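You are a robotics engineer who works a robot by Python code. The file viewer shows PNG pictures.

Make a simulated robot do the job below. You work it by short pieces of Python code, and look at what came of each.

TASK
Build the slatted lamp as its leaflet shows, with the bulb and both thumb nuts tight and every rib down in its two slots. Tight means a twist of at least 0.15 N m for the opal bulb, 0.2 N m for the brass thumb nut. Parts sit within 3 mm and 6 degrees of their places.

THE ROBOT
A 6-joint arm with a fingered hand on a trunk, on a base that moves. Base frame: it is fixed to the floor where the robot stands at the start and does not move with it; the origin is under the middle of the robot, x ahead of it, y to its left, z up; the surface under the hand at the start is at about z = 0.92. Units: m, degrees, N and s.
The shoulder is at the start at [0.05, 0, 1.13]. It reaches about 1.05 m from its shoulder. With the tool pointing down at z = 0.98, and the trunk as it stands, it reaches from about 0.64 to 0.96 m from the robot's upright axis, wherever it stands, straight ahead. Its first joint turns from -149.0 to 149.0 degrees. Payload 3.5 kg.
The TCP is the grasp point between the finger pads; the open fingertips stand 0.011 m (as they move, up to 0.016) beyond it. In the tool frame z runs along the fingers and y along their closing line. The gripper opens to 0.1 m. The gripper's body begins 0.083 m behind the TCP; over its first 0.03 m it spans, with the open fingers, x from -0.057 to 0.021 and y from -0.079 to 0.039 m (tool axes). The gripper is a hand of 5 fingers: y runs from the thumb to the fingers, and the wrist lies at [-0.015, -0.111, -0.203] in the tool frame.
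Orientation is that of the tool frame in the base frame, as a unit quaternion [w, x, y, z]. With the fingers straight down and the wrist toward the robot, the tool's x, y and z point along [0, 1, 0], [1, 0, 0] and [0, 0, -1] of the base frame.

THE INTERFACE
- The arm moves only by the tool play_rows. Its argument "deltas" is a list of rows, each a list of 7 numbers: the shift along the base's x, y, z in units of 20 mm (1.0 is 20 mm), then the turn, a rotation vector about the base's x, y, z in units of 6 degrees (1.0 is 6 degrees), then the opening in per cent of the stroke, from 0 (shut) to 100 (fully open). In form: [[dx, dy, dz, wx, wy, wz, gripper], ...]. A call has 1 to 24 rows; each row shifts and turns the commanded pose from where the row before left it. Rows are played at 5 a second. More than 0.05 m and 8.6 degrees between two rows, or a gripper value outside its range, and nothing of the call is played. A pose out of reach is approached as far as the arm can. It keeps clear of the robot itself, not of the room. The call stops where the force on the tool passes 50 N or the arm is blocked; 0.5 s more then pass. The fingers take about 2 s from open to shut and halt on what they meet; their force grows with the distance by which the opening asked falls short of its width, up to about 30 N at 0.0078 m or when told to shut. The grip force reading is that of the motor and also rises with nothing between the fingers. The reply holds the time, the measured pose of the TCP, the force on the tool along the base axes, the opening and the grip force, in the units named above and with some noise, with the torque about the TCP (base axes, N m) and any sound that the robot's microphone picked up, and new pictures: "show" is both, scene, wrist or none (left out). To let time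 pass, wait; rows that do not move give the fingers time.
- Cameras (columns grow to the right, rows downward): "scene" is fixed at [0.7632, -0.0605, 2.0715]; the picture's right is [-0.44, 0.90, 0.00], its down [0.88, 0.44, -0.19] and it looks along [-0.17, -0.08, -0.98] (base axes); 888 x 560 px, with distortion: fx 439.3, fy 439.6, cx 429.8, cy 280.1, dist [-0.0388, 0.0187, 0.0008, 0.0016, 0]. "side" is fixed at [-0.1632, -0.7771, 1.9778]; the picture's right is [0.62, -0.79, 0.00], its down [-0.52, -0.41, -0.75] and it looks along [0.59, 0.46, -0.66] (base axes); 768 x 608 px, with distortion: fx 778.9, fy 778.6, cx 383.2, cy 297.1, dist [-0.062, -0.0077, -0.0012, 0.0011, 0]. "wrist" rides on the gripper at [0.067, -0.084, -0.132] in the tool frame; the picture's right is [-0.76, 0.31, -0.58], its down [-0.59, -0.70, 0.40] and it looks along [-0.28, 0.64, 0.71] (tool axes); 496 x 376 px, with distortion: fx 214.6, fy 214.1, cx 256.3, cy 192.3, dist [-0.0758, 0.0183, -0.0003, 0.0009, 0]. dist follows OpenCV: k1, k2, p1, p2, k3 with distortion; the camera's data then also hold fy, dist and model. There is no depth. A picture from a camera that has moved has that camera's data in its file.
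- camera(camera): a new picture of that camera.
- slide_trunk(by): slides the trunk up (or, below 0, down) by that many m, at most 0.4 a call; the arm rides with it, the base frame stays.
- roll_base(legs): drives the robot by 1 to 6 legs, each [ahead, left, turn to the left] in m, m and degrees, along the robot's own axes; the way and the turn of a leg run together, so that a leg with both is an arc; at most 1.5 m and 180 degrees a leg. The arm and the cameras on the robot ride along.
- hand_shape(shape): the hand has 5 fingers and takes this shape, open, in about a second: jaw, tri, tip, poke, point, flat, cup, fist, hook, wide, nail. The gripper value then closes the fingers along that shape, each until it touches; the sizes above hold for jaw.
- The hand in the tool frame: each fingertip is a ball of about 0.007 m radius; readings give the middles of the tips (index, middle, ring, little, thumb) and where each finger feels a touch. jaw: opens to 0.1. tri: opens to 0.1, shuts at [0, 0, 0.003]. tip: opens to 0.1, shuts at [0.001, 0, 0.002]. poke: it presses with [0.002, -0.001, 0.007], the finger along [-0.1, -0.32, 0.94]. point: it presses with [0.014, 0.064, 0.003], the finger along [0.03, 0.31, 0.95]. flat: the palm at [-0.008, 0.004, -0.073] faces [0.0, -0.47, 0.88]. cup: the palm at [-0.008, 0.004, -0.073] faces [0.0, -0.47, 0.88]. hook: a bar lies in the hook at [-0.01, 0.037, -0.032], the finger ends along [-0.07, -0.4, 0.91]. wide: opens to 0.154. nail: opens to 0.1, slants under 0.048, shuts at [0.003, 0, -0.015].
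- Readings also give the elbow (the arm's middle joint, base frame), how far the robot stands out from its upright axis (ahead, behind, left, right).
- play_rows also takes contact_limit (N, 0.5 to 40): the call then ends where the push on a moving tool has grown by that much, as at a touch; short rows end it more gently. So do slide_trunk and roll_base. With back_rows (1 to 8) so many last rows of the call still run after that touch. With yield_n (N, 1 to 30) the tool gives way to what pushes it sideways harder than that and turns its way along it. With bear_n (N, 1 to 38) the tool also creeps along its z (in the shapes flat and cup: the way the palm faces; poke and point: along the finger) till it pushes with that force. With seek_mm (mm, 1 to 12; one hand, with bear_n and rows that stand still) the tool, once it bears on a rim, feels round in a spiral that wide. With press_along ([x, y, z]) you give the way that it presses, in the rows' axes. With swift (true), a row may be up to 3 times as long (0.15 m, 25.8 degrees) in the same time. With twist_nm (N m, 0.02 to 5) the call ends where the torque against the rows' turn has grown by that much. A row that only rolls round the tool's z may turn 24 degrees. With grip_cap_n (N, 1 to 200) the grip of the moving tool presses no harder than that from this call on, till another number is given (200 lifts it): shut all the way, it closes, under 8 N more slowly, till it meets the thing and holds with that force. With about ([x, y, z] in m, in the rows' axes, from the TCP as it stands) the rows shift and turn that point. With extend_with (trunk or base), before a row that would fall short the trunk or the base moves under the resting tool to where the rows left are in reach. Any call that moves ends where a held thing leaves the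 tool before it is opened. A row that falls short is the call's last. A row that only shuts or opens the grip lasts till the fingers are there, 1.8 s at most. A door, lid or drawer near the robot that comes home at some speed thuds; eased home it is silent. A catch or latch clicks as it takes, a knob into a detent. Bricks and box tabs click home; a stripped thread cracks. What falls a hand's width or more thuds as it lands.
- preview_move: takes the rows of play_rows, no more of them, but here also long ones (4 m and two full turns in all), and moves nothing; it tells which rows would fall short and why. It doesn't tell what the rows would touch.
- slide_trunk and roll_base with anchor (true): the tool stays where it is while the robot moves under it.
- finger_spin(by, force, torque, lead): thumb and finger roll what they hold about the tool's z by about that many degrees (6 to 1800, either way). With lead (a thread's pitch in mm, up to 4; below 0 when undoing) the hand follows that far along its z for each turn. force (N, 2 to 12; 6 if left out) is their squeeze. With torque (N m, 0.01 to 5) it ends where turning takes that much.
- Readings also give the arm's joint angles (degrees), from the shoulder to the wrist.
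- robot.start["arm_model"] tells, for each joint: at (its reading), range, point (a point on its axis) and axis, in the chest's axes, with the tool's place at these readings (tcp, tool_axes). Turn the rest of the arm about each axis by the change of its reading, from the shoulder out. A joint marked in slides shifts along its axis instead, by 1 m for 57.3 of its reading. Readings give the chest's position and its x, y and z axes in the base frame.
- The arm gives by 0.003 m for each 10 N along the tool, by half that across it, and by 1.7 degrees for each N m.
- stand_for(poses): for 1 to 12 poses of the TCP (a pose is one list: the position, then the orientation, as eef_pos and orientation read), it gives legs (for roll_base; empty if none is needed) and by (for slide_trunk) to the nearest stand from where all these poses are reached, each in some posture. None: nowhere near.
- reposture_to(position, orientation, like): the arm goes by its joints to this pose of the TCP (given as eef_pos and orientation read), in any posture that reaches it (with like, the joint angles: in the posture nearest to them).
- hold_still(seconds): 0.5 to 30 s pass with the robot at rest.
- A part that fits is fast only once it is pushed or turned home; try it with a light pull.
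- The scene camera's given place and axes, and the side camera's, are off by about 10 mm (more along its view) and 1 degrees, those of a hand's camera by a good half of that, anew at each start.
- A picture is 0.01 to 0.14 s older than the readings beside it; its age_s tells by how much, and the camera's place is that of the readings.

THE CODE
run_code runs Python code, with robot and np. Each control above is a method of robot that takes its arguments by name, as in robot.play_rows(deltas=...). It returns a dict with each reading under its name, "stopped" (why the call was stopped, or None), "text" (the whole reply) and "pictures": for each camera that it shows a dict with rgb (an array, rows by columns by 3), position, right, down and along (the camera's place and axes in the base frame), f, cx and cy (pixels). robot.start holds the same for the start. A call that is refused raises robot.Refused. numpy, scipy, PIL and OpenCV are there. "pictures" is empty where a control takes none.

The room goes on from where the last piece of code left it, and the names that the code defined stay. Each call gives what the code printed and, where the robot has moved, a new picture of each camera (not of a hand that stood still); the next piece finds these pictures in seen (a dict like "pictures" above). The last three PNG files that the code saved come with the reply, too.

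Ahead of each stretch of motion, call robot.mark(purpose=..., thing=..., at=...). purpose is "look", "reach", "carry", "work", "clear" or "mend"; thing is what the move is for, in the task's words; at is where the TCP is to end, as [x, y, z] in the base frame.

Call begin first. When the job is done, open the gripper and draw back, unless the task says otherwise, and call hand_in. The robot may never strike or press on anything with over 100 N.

Request:
begin()

```text
The code runs in /workdir/runs/start0.
time: 0.0
eef_pos: [0.3155, -0.5327, 0.9822]
orientation: [0.0, 0.707, 0.707, 0.001]
contact_force: [-0.2, 1.0, -0.6]
ft_torque: [0.0, -0.03, 0.01]
width: 0.0997
grip_force: 0.2
shape: jaw
fingertips: [[0.0068, 0.055, 0.0004], [-0.0107, 0.0567, 0.0031], [-0.0281, 0.0567, -0.0011], [-0.0438, 0.0532, -0.0211], [-0.0004, -0.0582, 0.0033]]
joint angles: [74.1, 95.5, 0.0, 5.2, 35.5, -85.0, -73.9]
elbow: [0.1771, -0.4512, 1.1753]
trunk travel left (down, up): [-0.625, 0.085]
robot x, y, heading: [0.0001, 0.0017, -0.5]
stands out: [0.387, 0.31, 0.31, 0.595]
chest position: [-0.0013, -0.0006, 1.1294]
chest axes: [[1.0, 0.0, 0.0015], [0.0, 1.0, 0.0006], [-0.0015, -0.0006, 1.0]]
at 0 s; pictures: scene, wrist, side
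```

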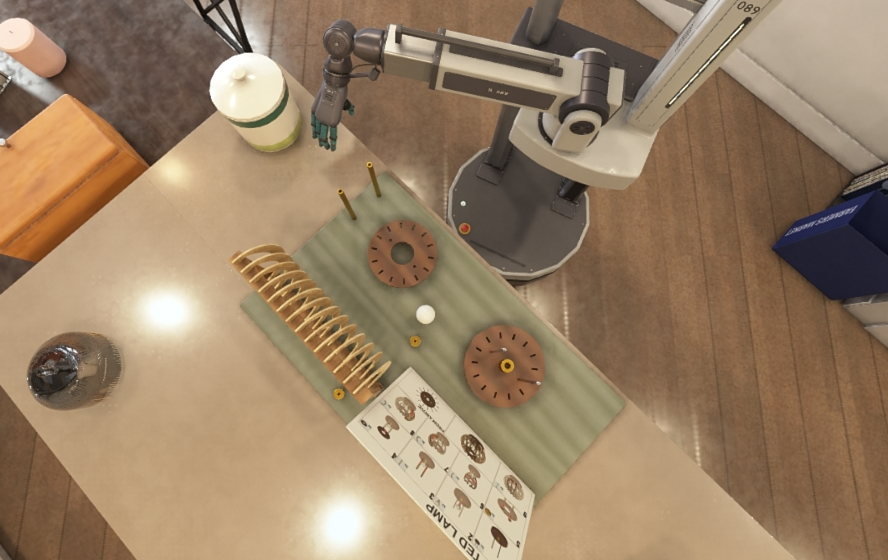

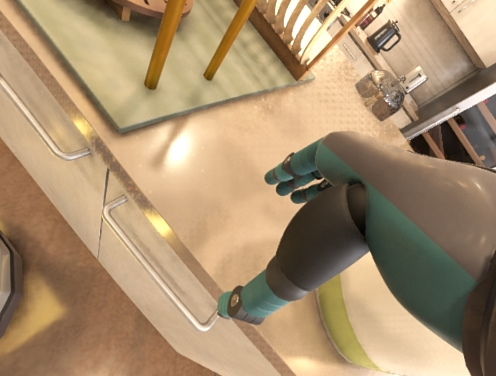

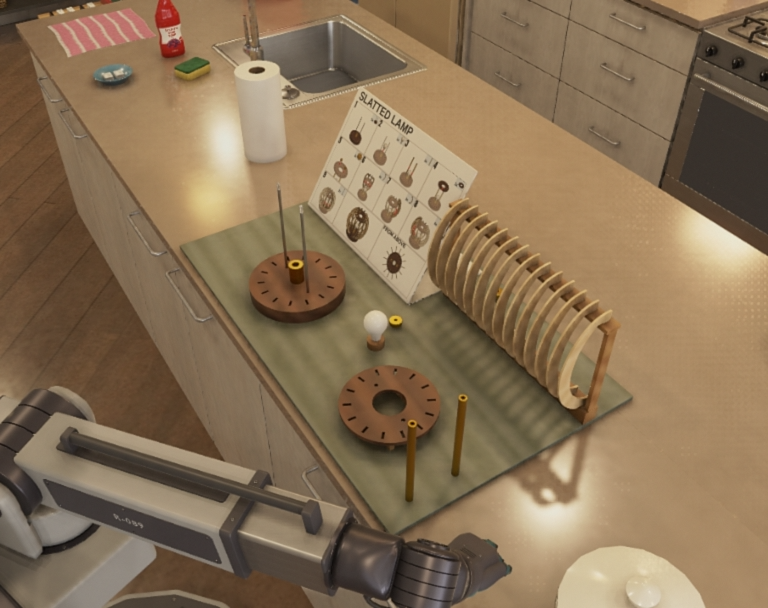

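```python
import cv2, time
from PIL import Image
S=robot.start
print({k:v for k,v in S.items() if k not in('pictures','text')})
P=S['pictures']
for k,v in P.items(): print(k,{a:b for a,b in v.items() if a!='rgb'}, v['rgb'].shape)
def crop(img,x0,y0,x1,y1,s,name):
    im=Image.fromarray(img[y0:y1,x0:x1]).resize((int((x1-x0)*s),int((y1-y0)*s)),Image.LANCZOS); im.save(name); return im
crop(P['scene']['rgb'],330,350,560,560,5,'a.png')
crop(P['side']['rgb'],295,75,495,315,5,'b.png')
```

```text
{'stopped': None, 'time': 0.0, 'eef_pos': [0.3155, -0.5327, 0.9822], 'orientation': [0.0, 0.707, 0.707, 0.001], 'contact_force': [-0.2, 1.0, -0.6], 'ft_torque': [0.0, -0.03, 0.01], 'width': 0.0997, 'grip_force': 0.2, 'shape': 'jaw', 'fingertips': [[0.0068, 0.055, 0.0004], [-0.0107, 0.0567, 0.0031], [-0.0281, 0.0567, -0.0011], [-0.0438, 0.0532, -0.0211], [-0.0004, -0.0582, 0.0033]], 'joint angles': [74.1, 95.5, 0.0, 5.2, 35.5, -85.0, -73.9], 'elbow': [0.1771, -0.4512, 1.1753], 'trunk travel left (down, up)': [-0.625, 0.085], 'robot x, y, heading': [0.0001, 0.0017, -0.5], 'stands out': [0.387, 0.31, 0.31, 0.595], 'chest position': [-0.0013, -0.0006, 1.1294], 'chest axes': [[1.0, 0.0, 0.0015], [0.0, 1.0, 0.0006], [-0.0015, -0.0006, 1.0]], 'arm_model': {'at': [74.07, 95.49, 0.0, 5.24, 35.49, -84.96, -73.92], 'range': [[-147.0, 147.0], [38.0, 138.0], [0.0, 0.0], [0.0, 19.0], [-164.0, 164.0], [-115.0, 115.0], [-172.0, 172.0]], 'point': [[0.0515, 0.0006, -0.1298], [0.0516, 0.0006, 0.0002], [0.1501, -0.3439, 0.0347], [0.1805, -0.4506, 0.0454], [0.1805, -0.4506, 0.0454], [0.2079, -0.5463, 0.055], [0.2469, -0.5464, 0.003]], 'axis': [[-0.0015, -0.0006, -1.0], [-0.9616, -0.2745, 0.0016], [0.0, 0.0, 0.0], [0.2734, -0.9571, 0.0958], [0.2734, -0.9571, 0.0958], [-0.7685, -0.2772, -0.5766], [0.6003, -0.0005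, -0.7998]], 'slides': [False, False, False, True, False, False, False], 'tcp': [0.3187, -0.5314, -0.1482], 'tool_axes': [[0.0, 1.0, -0.0005], [1.0, 0.0, -0.0019], [-0.0019, -0.0005, -1.0]]}}
scene {'position': array([ 0.7632, -0.0605,  2.0715]), 'right': array([-0.4436,  0.8962,  0.    ]), 'down': array([ 0.8806,  0.4358, -0.186 ]), 'along': array([-0.1667, -0.0825, -0.9825]), 'f': 439.3, 'cx': 429.8, 'cy': 280.1, 'fy': 439.6, 'dist': array([-0.0388,  0.0187,  0.0008,  0.0016,  0.    ]), 'model': 'radial', 'age_s': 0.112} (560, 888, 3)
wrist {'position': array([ 0.2323, -0.4662,  1.1154]), 'right': array([ 0.3052, -0.7584,  0.5758]), 'down': array([-0.7029, -0.5874, -0.4011]), 'along': array([ 0.6425, -0.2824, -0.7124]), 'f': 214.6, 'cx': 256.3, 'cy': 192.3, 'fy': 214.1, 'dist': array([-0.0758,  0.0183, -0.0003,  0.0009,  0.    ]), 'model': 'radial', 'age_s': 0.113} (376, 496, 3)
side {'position': array([-0.1632, -0.7771,  1.9778]), 'right': array([ 0.617 , -0.7869,  0.    ]), 'down': array([-0.5206, -0.4082, -0.7499]), 'along': array([ 0.5902,  0.4627, -0.6615]), 'f': 778.9, 'cx': 383.2, 'cy': 297.1, 'fy': 778.6, 'dist': array([-0.062 , -0.0077, -0.0012,  0.0011,  0.    ]), 'model': 'radial', 'age_s': 0.098} (608, 768, 3)
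at 0 s; pictures: a.png, b.png
```

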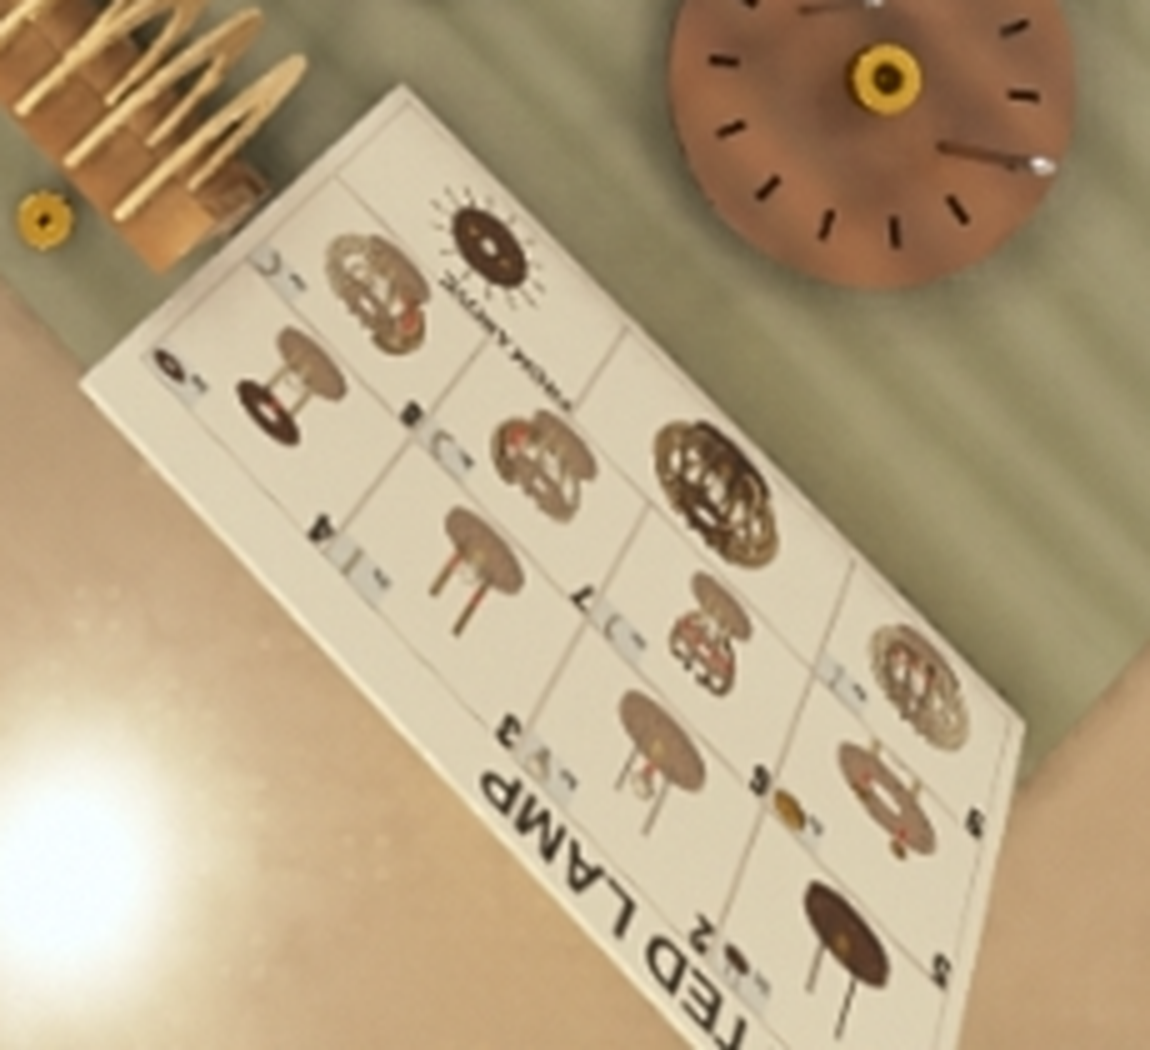

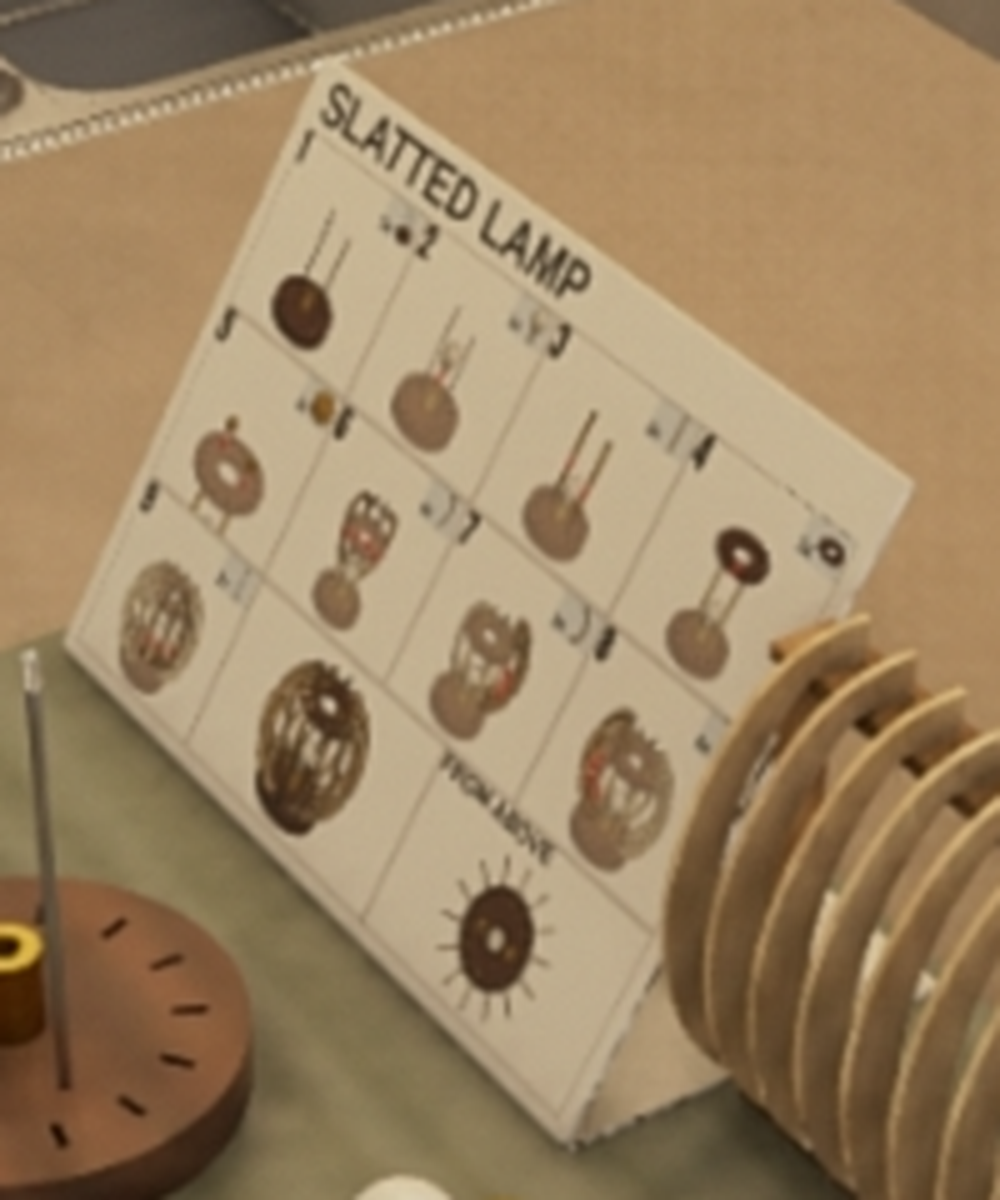

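```python
def grab(cam,n=8):
    acc=None
    for i in range(n):
        r=robot.camera(camera=cam); p=r['pictures'][cam]
        acc=p['rgb'].astype(float) if acc is None else acc+p['rgb']
    p=dict(p); p['rgb']=np.clip(acc/n+.5,0,255).astype(np.uint8); return p
t=time.time()
sc0=grab('scene',12); sd0=grab('side',12); wr0=grab('wrist',8)
print(time.time()-t)
r=robot.camera(camera='scene'); print(r['text'])
crop(sc0['rgb'],220,150,460,420,4.5,'a.png')
crop(sd0['rgb'],410,180,650,440,4.5,'b.png')
crop(sd0['rgb'],230,170,490,520,3.5,'c.png')
```

```text
20.012205123901367
taken
at 0 s; pictures: a.png, b.png, c.png
```

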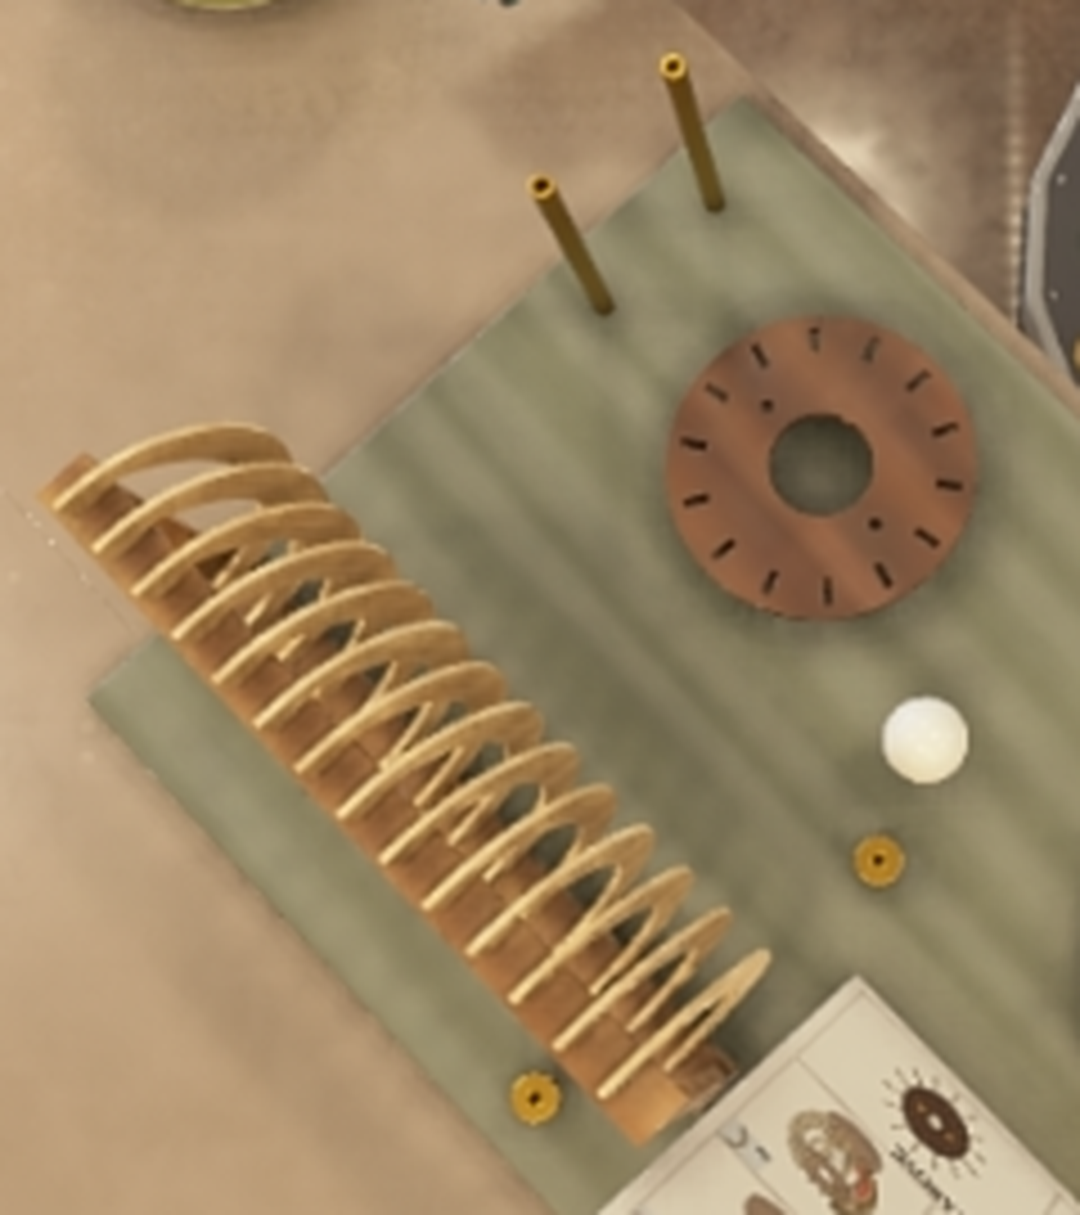

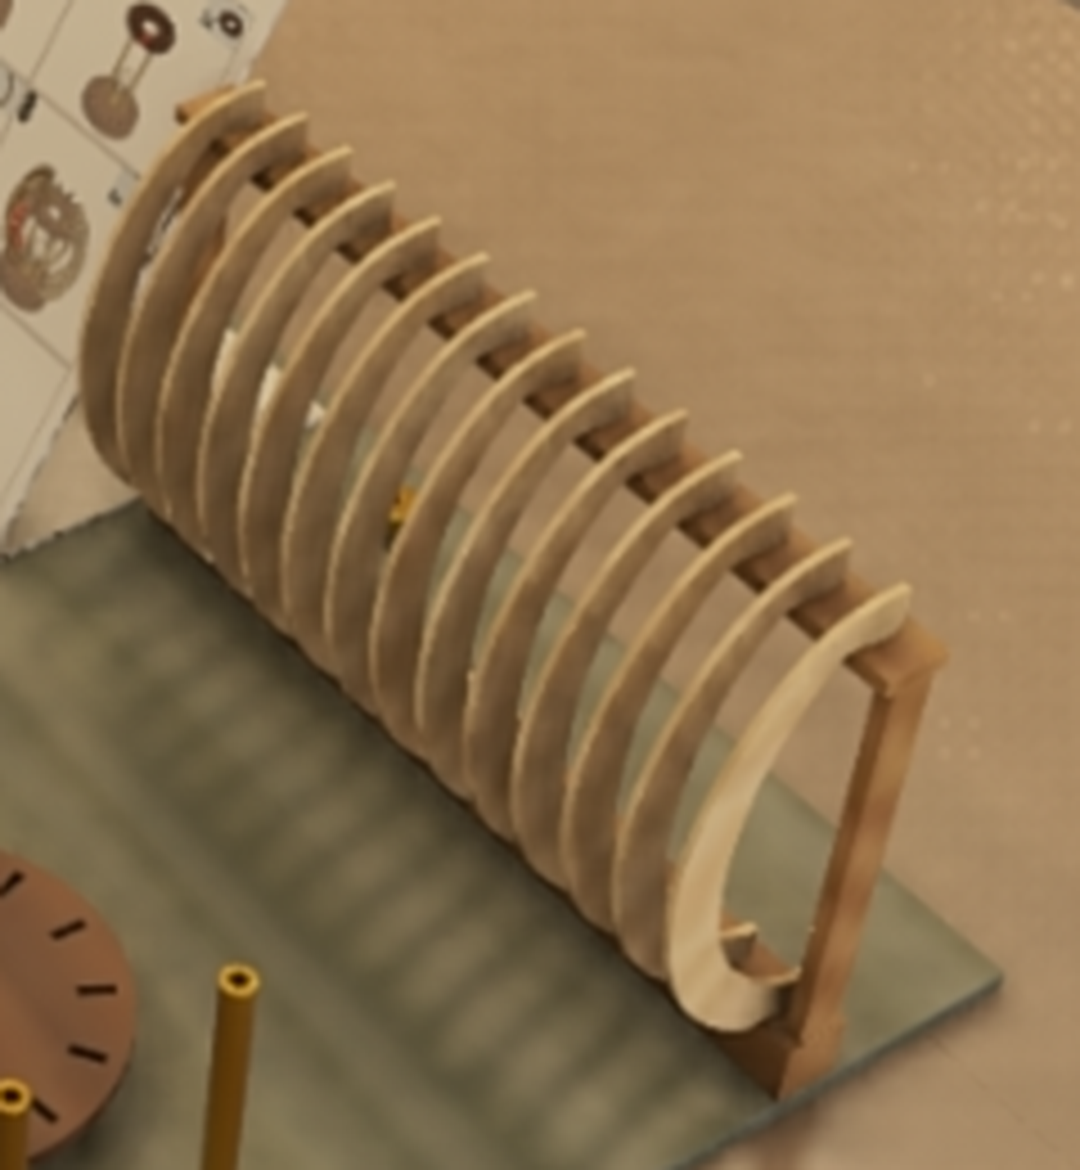

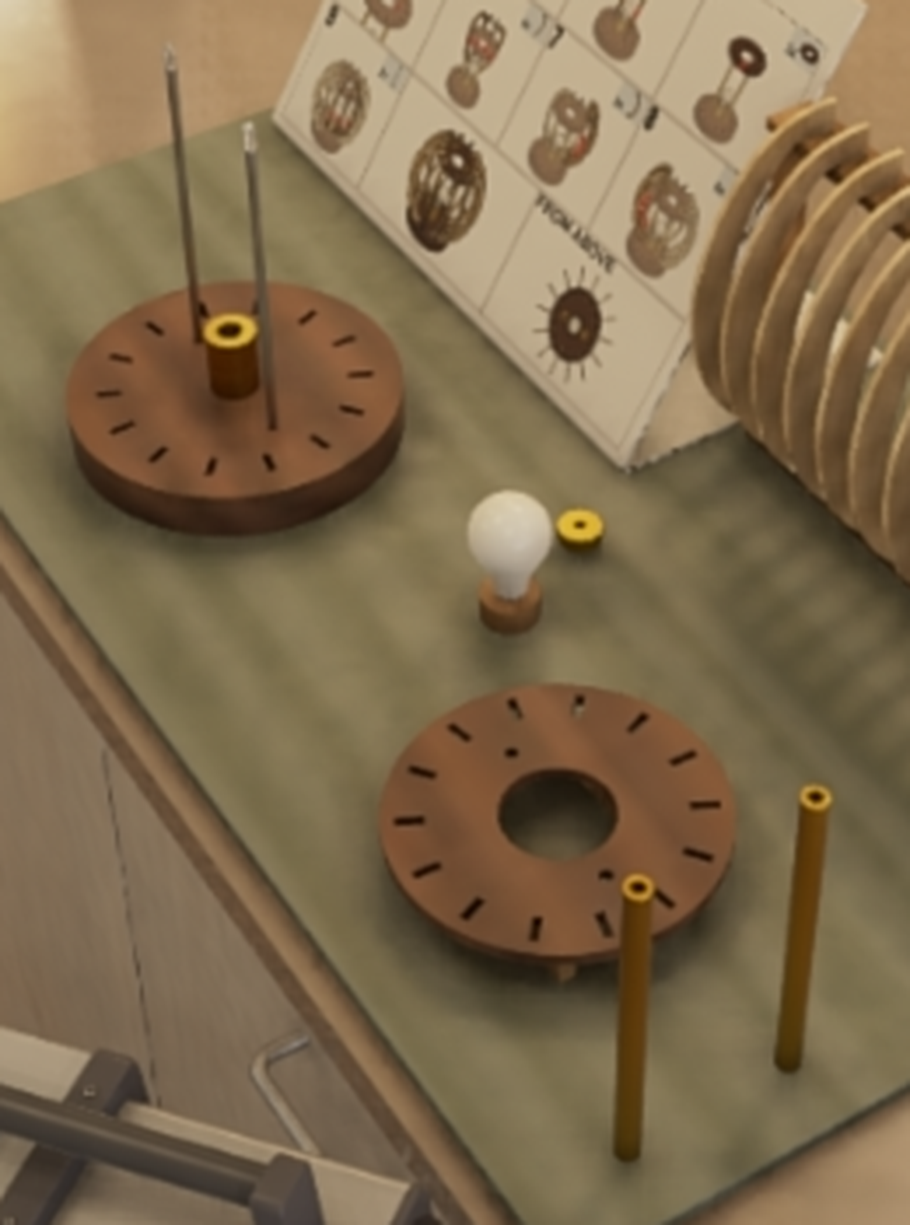

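```python
def Kd(p): return np.array([[p['f'],0,p['cx']],[0,p.get('fy',p['f']),p['cy']],[0,0,1.]]), np.array(p['dist'],float)
def Rm(p):
    R=np.array([p['right'],p['down'],p['along']],float); U,s,Vt=np.linalg.svd(R); return U@Vt
def ray(p,uv):
    K,d=Kd(p); n=cv2.undistortPointsIter(np.array([[uv]],float),K,d,None,None,(3,50,1e-9))[0,0]
    v=Rm(p).T@np.array([n[0],n[1],1]); return v/np.linalg.norm(v)
def proj(p,X):
    K,d=Kd(p); X=np.atleast_2d(np.array(X,float)); Xc=(X-p['position'])@Rm(p).T
    return cv2.projectPoints(Xc.reshape(-1,1,3),np.zeros(3),np.zeros(3),K,d)[0].reshape(-1,2)
def onz(p,uv,z):
    v=ray(p,uv); return p['position']+v*(z-p['position'][2])/v[2]
def tri(obs):
    A=np.zeros((3,3));b=np.zeros(3)
    for p,uv in obs:
        v=ray(p,uv);M=np.eye(3)-np.outer(v,v);A+=M;b+=M@p['position']
    X=np.linalg.solve(A,b); return X,[np.round(proj(p,X)[0]-uv,2) for p,uv in obs]
def un(x0,y0,s,x,y): return np.array([x0+(x+.5)/s-.5,y0+(y+.5)/s-.5])
np.set_printoptions(precision=4,suppress=True,linewidth=160)
A=lambda x,y:un(220,150,4.5,x,y); B=lambda x,y:un(410,180,4.5,x,y); C=lambda x,y:un(230,170,3.5,x,y)
for n,a,b in [('tubeNear top',A(672,66),C(638,888)),('tubeFar top',A(542,186),C(815,797)),('ring',A(821,465),C(558,814)),('hole1',A(767,405),C(606,875)),('hole2',A(875,523),C(511,752)),('nut1',A(878,860),C(580,525)),('bulb',A(925,740),C(510,532)),('leafletcorner',A(858,976),C(627,469)),('mat',A(90,695),B(1001,980)),('sock',un(330,350,5,886,78),C(230,330)),('rodL',un(330,350,5,1042,166),C(170,55)),('rodLbase',un(330,350,5,940,147),C(197,342))]:
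    print(n,*tri([(sc0,a),(sd0,b)]))
# leaflet rectification
src=np.float32([un(295,75,5,335,57),un(295,75,5,914,484),un(295,75,5,570,1148),un(295,75,5,63,640)])
H=cv2.getPerspectiveTransform(src,np.float32([[0,0],[1400,0],[1400,1000],[0,1000]]))
Image.fromarray(cv2.warpPerspective(sd0['rgb'],H,(1400,1000),flags=cv2.INTER_CUBIC)).save('a.png')
for s_ in src: print(s_)
a1=un(330,350,5,80,383);a2=un(330,350,5,405,84);a3=un(330,350,5,1026,720)
X1=tri([(sc0,a1),(sd0,src[1])])[0];X2=tri([(sc0,a2),(sd0,src[2])])[0];X3=tri([(sc0,a3),(sd0,src[3])])[0];X0=X1+X3-X2
print(X0,X1,X2,X3)
def planeview(p,O,U,V,W,Hh):
    u,v=np.meshgrid((np.arange(W)+.5)/W,(np.arange(Hh)+.5)/Hh)
    X=O+u[...,None]*U+v[...,None]*V; q=proj(p,X.reshape(-1,3)).reshape(Hh,W,2).astype(np.float32)
    return cv2.remap(p['rgb'],q[...,0],q[...,1],cv2.INTER_CUBIC)
Image.fromarray(planeview(sc0,X0,X1-X0,X3-X0,1400,1000)).save('b.png')
```

```text
tubeNear top [ 0.4164 -0.3823  1.1249] [array([ 2.87, -0.5 ]), array([ 4.8 , -0.15])]
tubeFar top [ 0.5027 -0.4109  1.123 ] [array([ 3.34, -0.47]), array([ 5.27, -0.45])]
ring [ 0.539  -0.2462  0.9611] [array([ 2.04, -0.41]), array([ 3.16, -0.03])]
hole1 [ 0.5213 -0.2896  0.9641] [array([ 2.25, -0.43]), array([ 3.58, -0.08])]
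hole2 [ 0.5561 -0.2028  0.9617] [array([ 1.95, -0.41]), array([2.94, 0.01])]
nut1 [ 0.7265 -0.1161  0.942 ] [array([ 1.95, -0.41]), array([ 2.61, -0.04])]
bulb [ 0.6584 -0.1202  0.9893] [array([ 1.79, -0.38]), array([2.44, 0.02])]
leafletcorner [ 0.7907 -0.099   0.9291] [array([ 1.28, -0.26]), array([ 1.65, -0.05])]
mat [ 0.8433 -0.5682  0.9292] [array([ 4.54, -0.51]), array([ 6.25, -1.52])]
sock [0.6842 0.109  0.9957] [array([ 0.67, -0.15]), array([0.82, 0.1 ])]
rodL [0.7006 0.1547 1.1557] [array([ 0.16, -0.03]), array([0.17, 0.03])]
rodLbase [0.6998 0.154  0.954 ] [array([ 0.79, -0.17]), array([0.96, 0.13])]
[361.6  86. ]
[477.4 171.4]
[408.6 304.2]
[307.2 202.6]
[1.0798 0.2606 1.1854] [ 0.9388 -0.1477  1.1876] [ 0.7903 -0.0986  0.9276] [0.9313 0.3096 0.9254]
at 0 s; pictures: a.png, b.png
```

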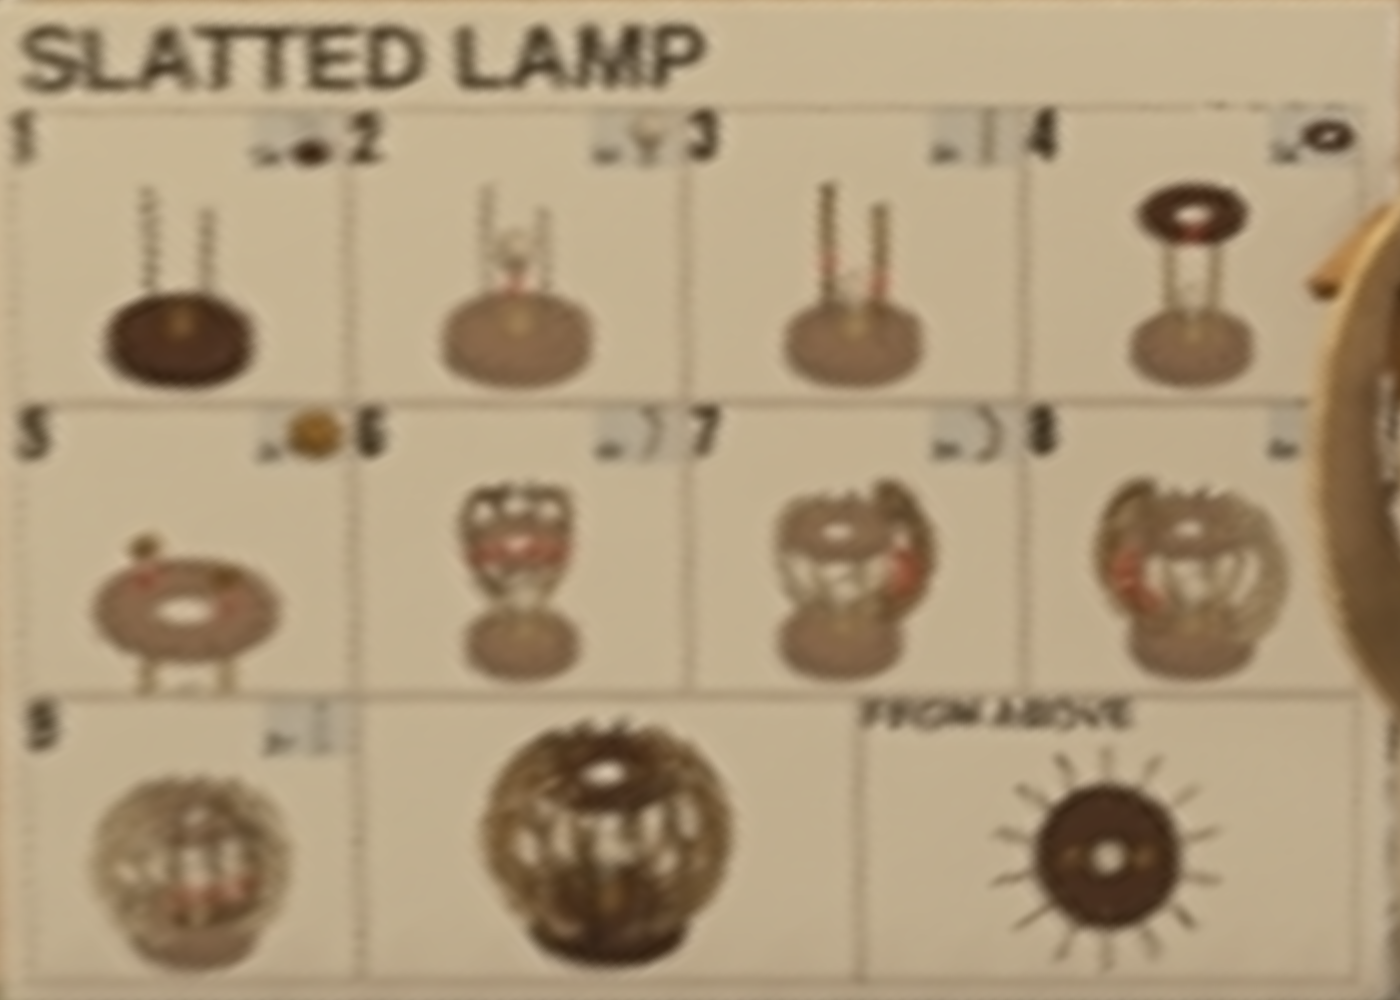

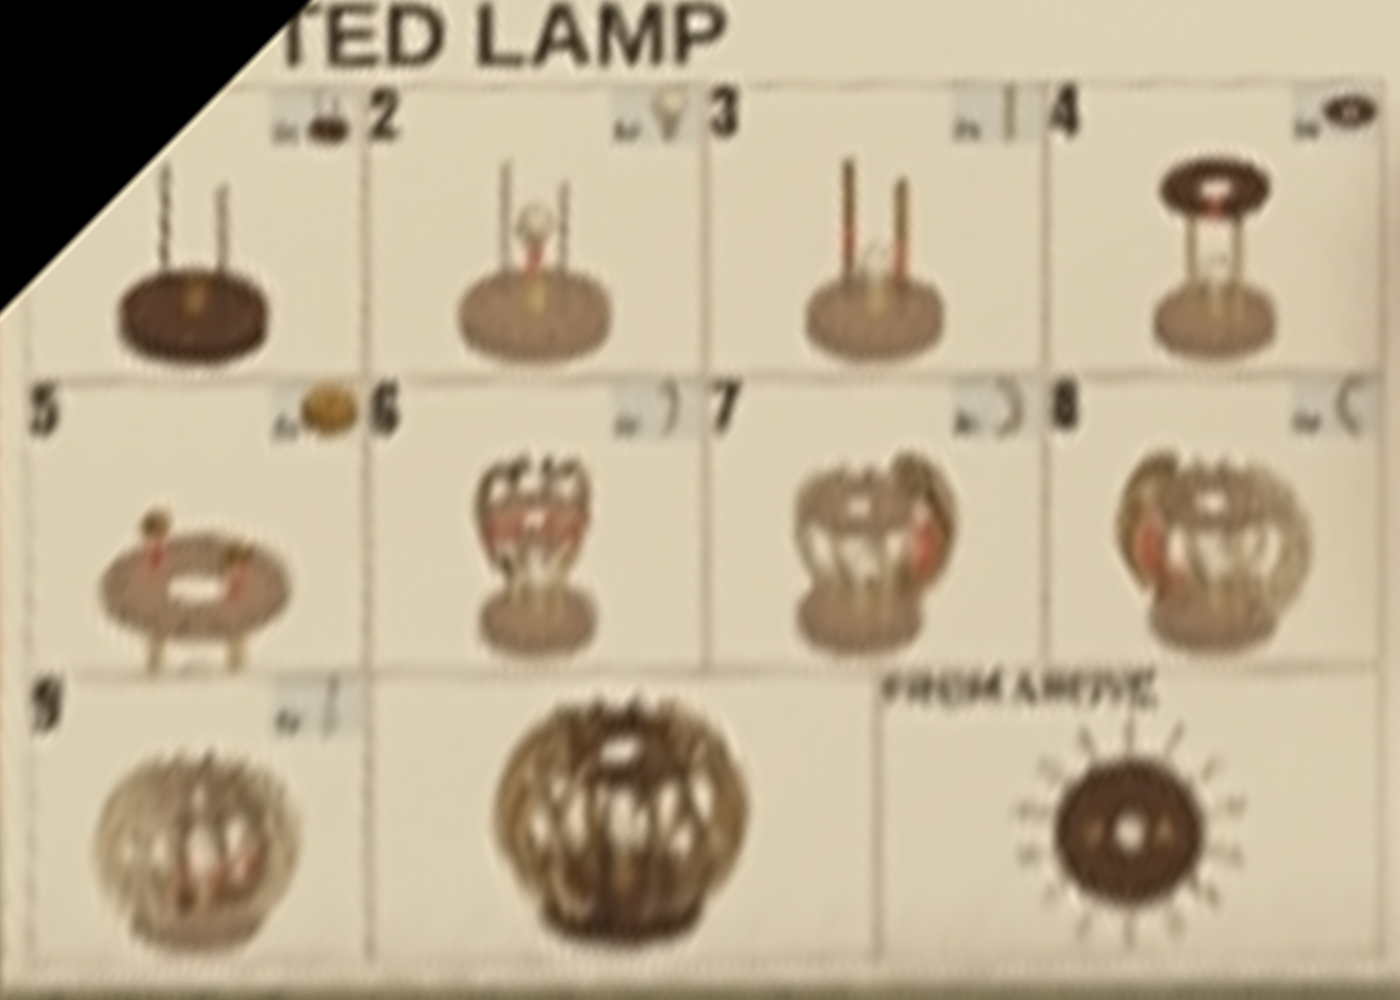

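```python
th=np.radians(-19); U=np.array([np.cos(th),np.sin(th),0]); V=np.array([-np.sin(th),np.cos(th),0]); Z=np.array([0,0,1.])
def W(u,v,z): return u*U+v*V+z*Z
def uvz(X): X=np.array(X); return np.array([X@U,X@V,X@Z])
def topmap(p,u0,u1,v0,v1,z,res,grid=0.1):
    # picture: right=-v, up=+u
    Wd=int((v1-v0)/res);Hh=int((u1-u0)/res)
    im=planeview(p,W(u1,v1,z),-V*(v1-v0),-U*(u1-u0),Wd,Hh).copy()
    if grid:
      for u in np.arange(np.ceil(u0/grid)*grid,u1,grid):
        y=int((u1-u)/res); cv2.line(im,(0,y),(12,y),(255,0,0),1); cv2.putText(im,'%.2f'%u,(14,y+4),0,.4,(255,0,0),1)
        for v in np.arange(np.ceil(v0/grid)*grid,v1,grid): cv2.circle(im,(int((v1-v)/res),y),1,(0,0,255),-1)
      for v in np.arange(np.ceil(v0/grid)*grid,v1,grid):
        x=int((v1-v)/res); cv2.putText(im,'%.2f'%v,(x-15,12),0,.38,(255,0,0),1)
    return im
Image.fromarray(topmap(sc0,-0.3,1.6,-1.4,1.0,0.92,0.002)).save('a.png')
Image.fromarray(topmap(sc0,-1.3,2.4,-2.8,2.0,0.0,0.004,0.2)).save('b.png')
crop(wr0['rgb'],0,0,496,376,2.5,'c.png')
r=robot.camera(camera='wrist'); print(r.keys())
```

```text
dict_keys(['stopped', 'text', 'taken', 'pictures'])
at 0 s; pictures: a.png, b.png, c.png
```

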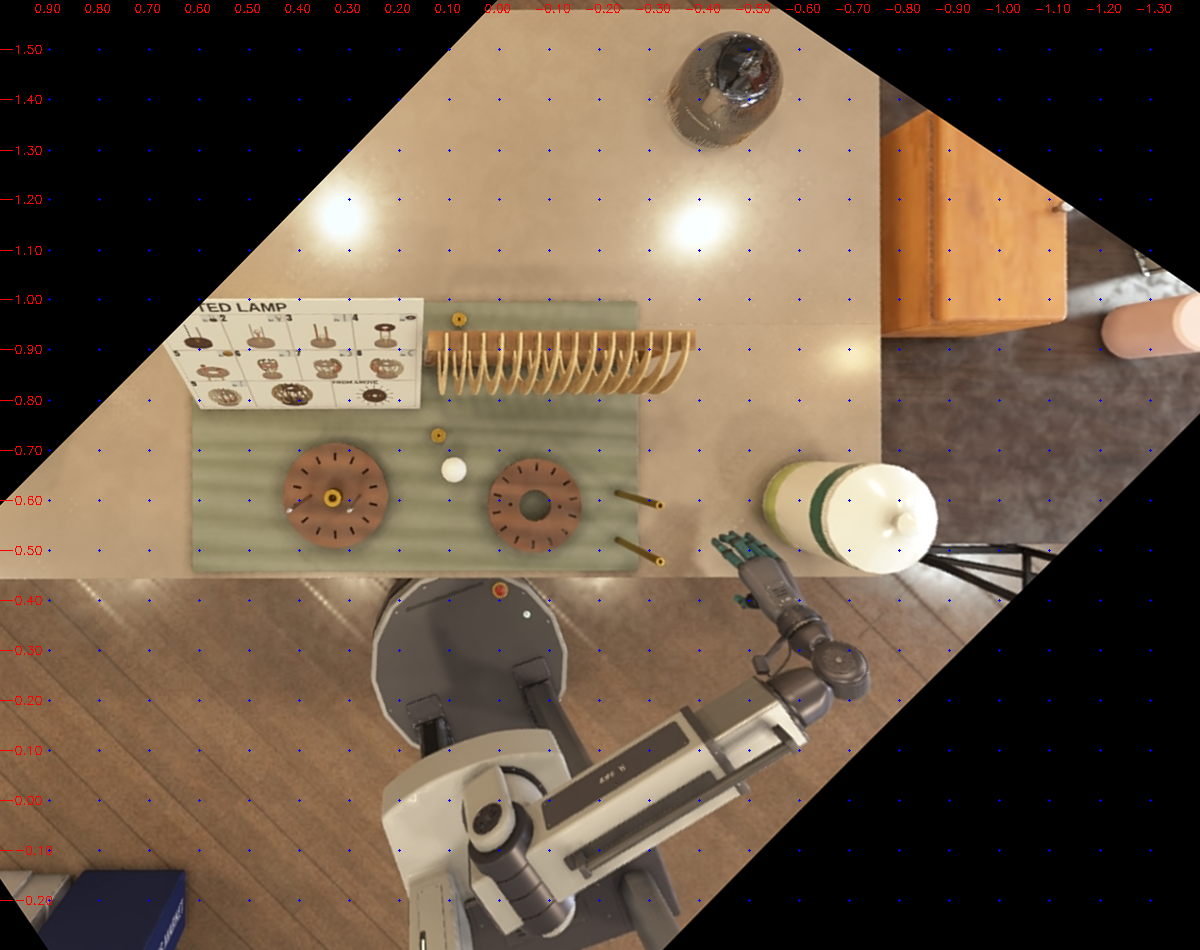

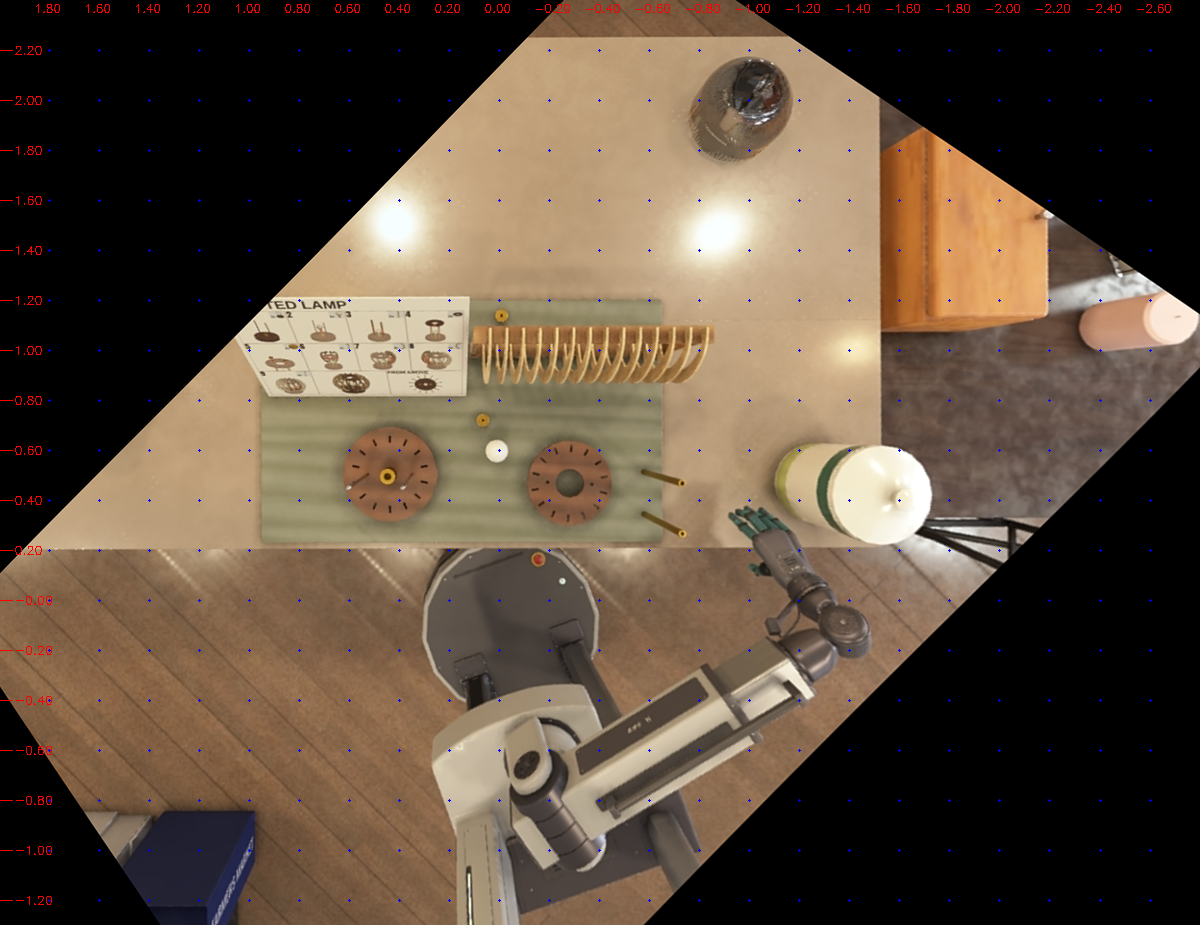

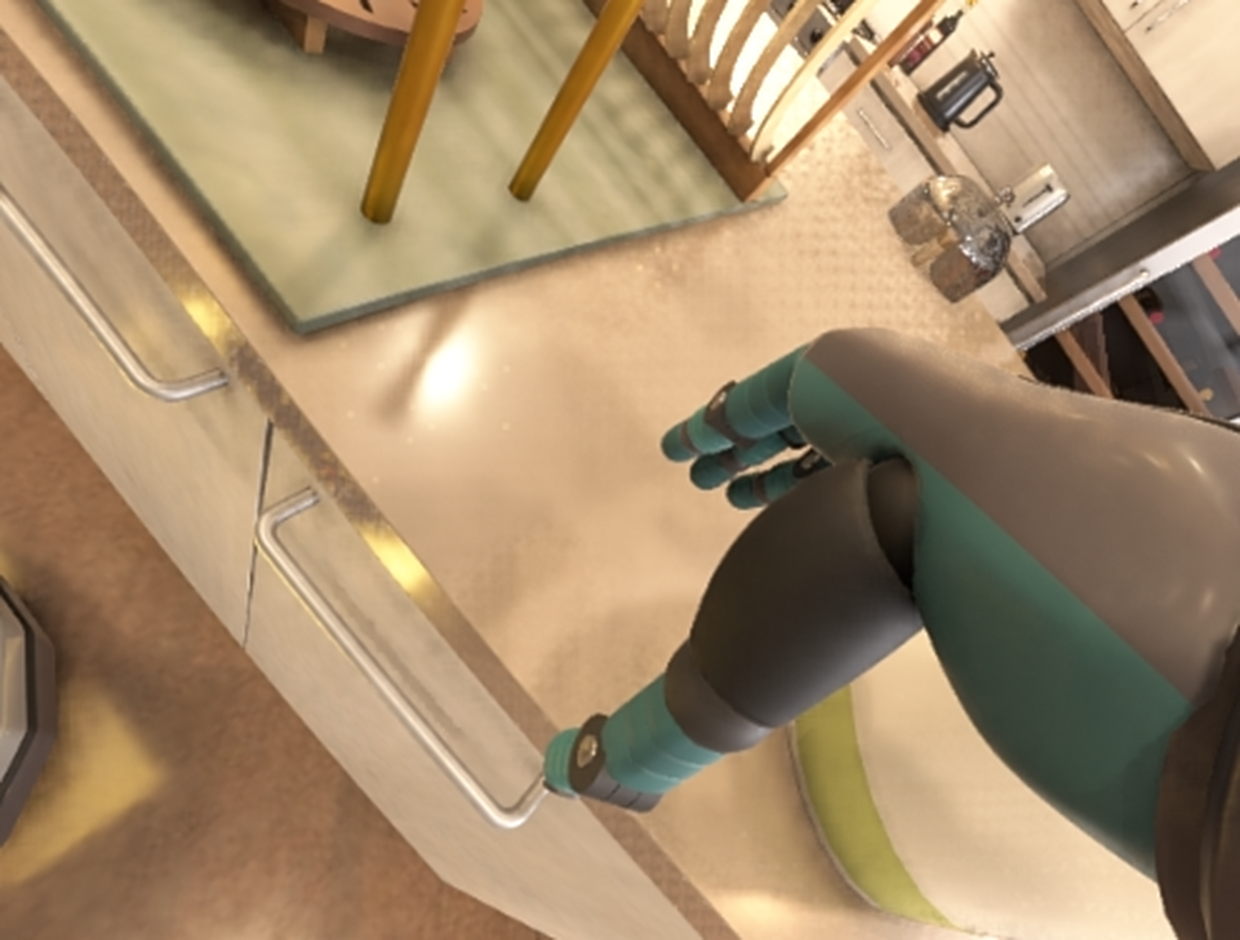

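```python
crop(sd0['rgb'],230,460,530,608,4.5,'a.png')
crop(sc0['rgb'],290,5,470,165,6.5,'b.png')
crop(sd0['rgb'],345,270,525,365,7.5,'c.png')
r=robot.preview_move(deltas=[[0,0,1,0,0,0,100]]); print(r)
```

```text
{'stopped': None, 'text': 'every row is in reach\nfingertips at the last pose, as now bent (base frame): [[0.372, -0.526, 1.002], [0.374, -0.543, 0.998], [0.374, -0.56, 1.002], [0.37, -0.575, 1.023], [0.259, -0.532, 0.999]]', 'every row is in reach': '', 'fingertips at the last pose, as now bent (base frame)': [[0.372, -0.526, 1.002], [0.374, -0.543, 0.998], [0.374, -0.56, 1.002], [0.37, -0.575, 1.023], [0.259, -0.532, 0.999]], 'pictures': {}}
at 0 s; pictures: scene, wrist, side, a.png, b.png, c.png
```

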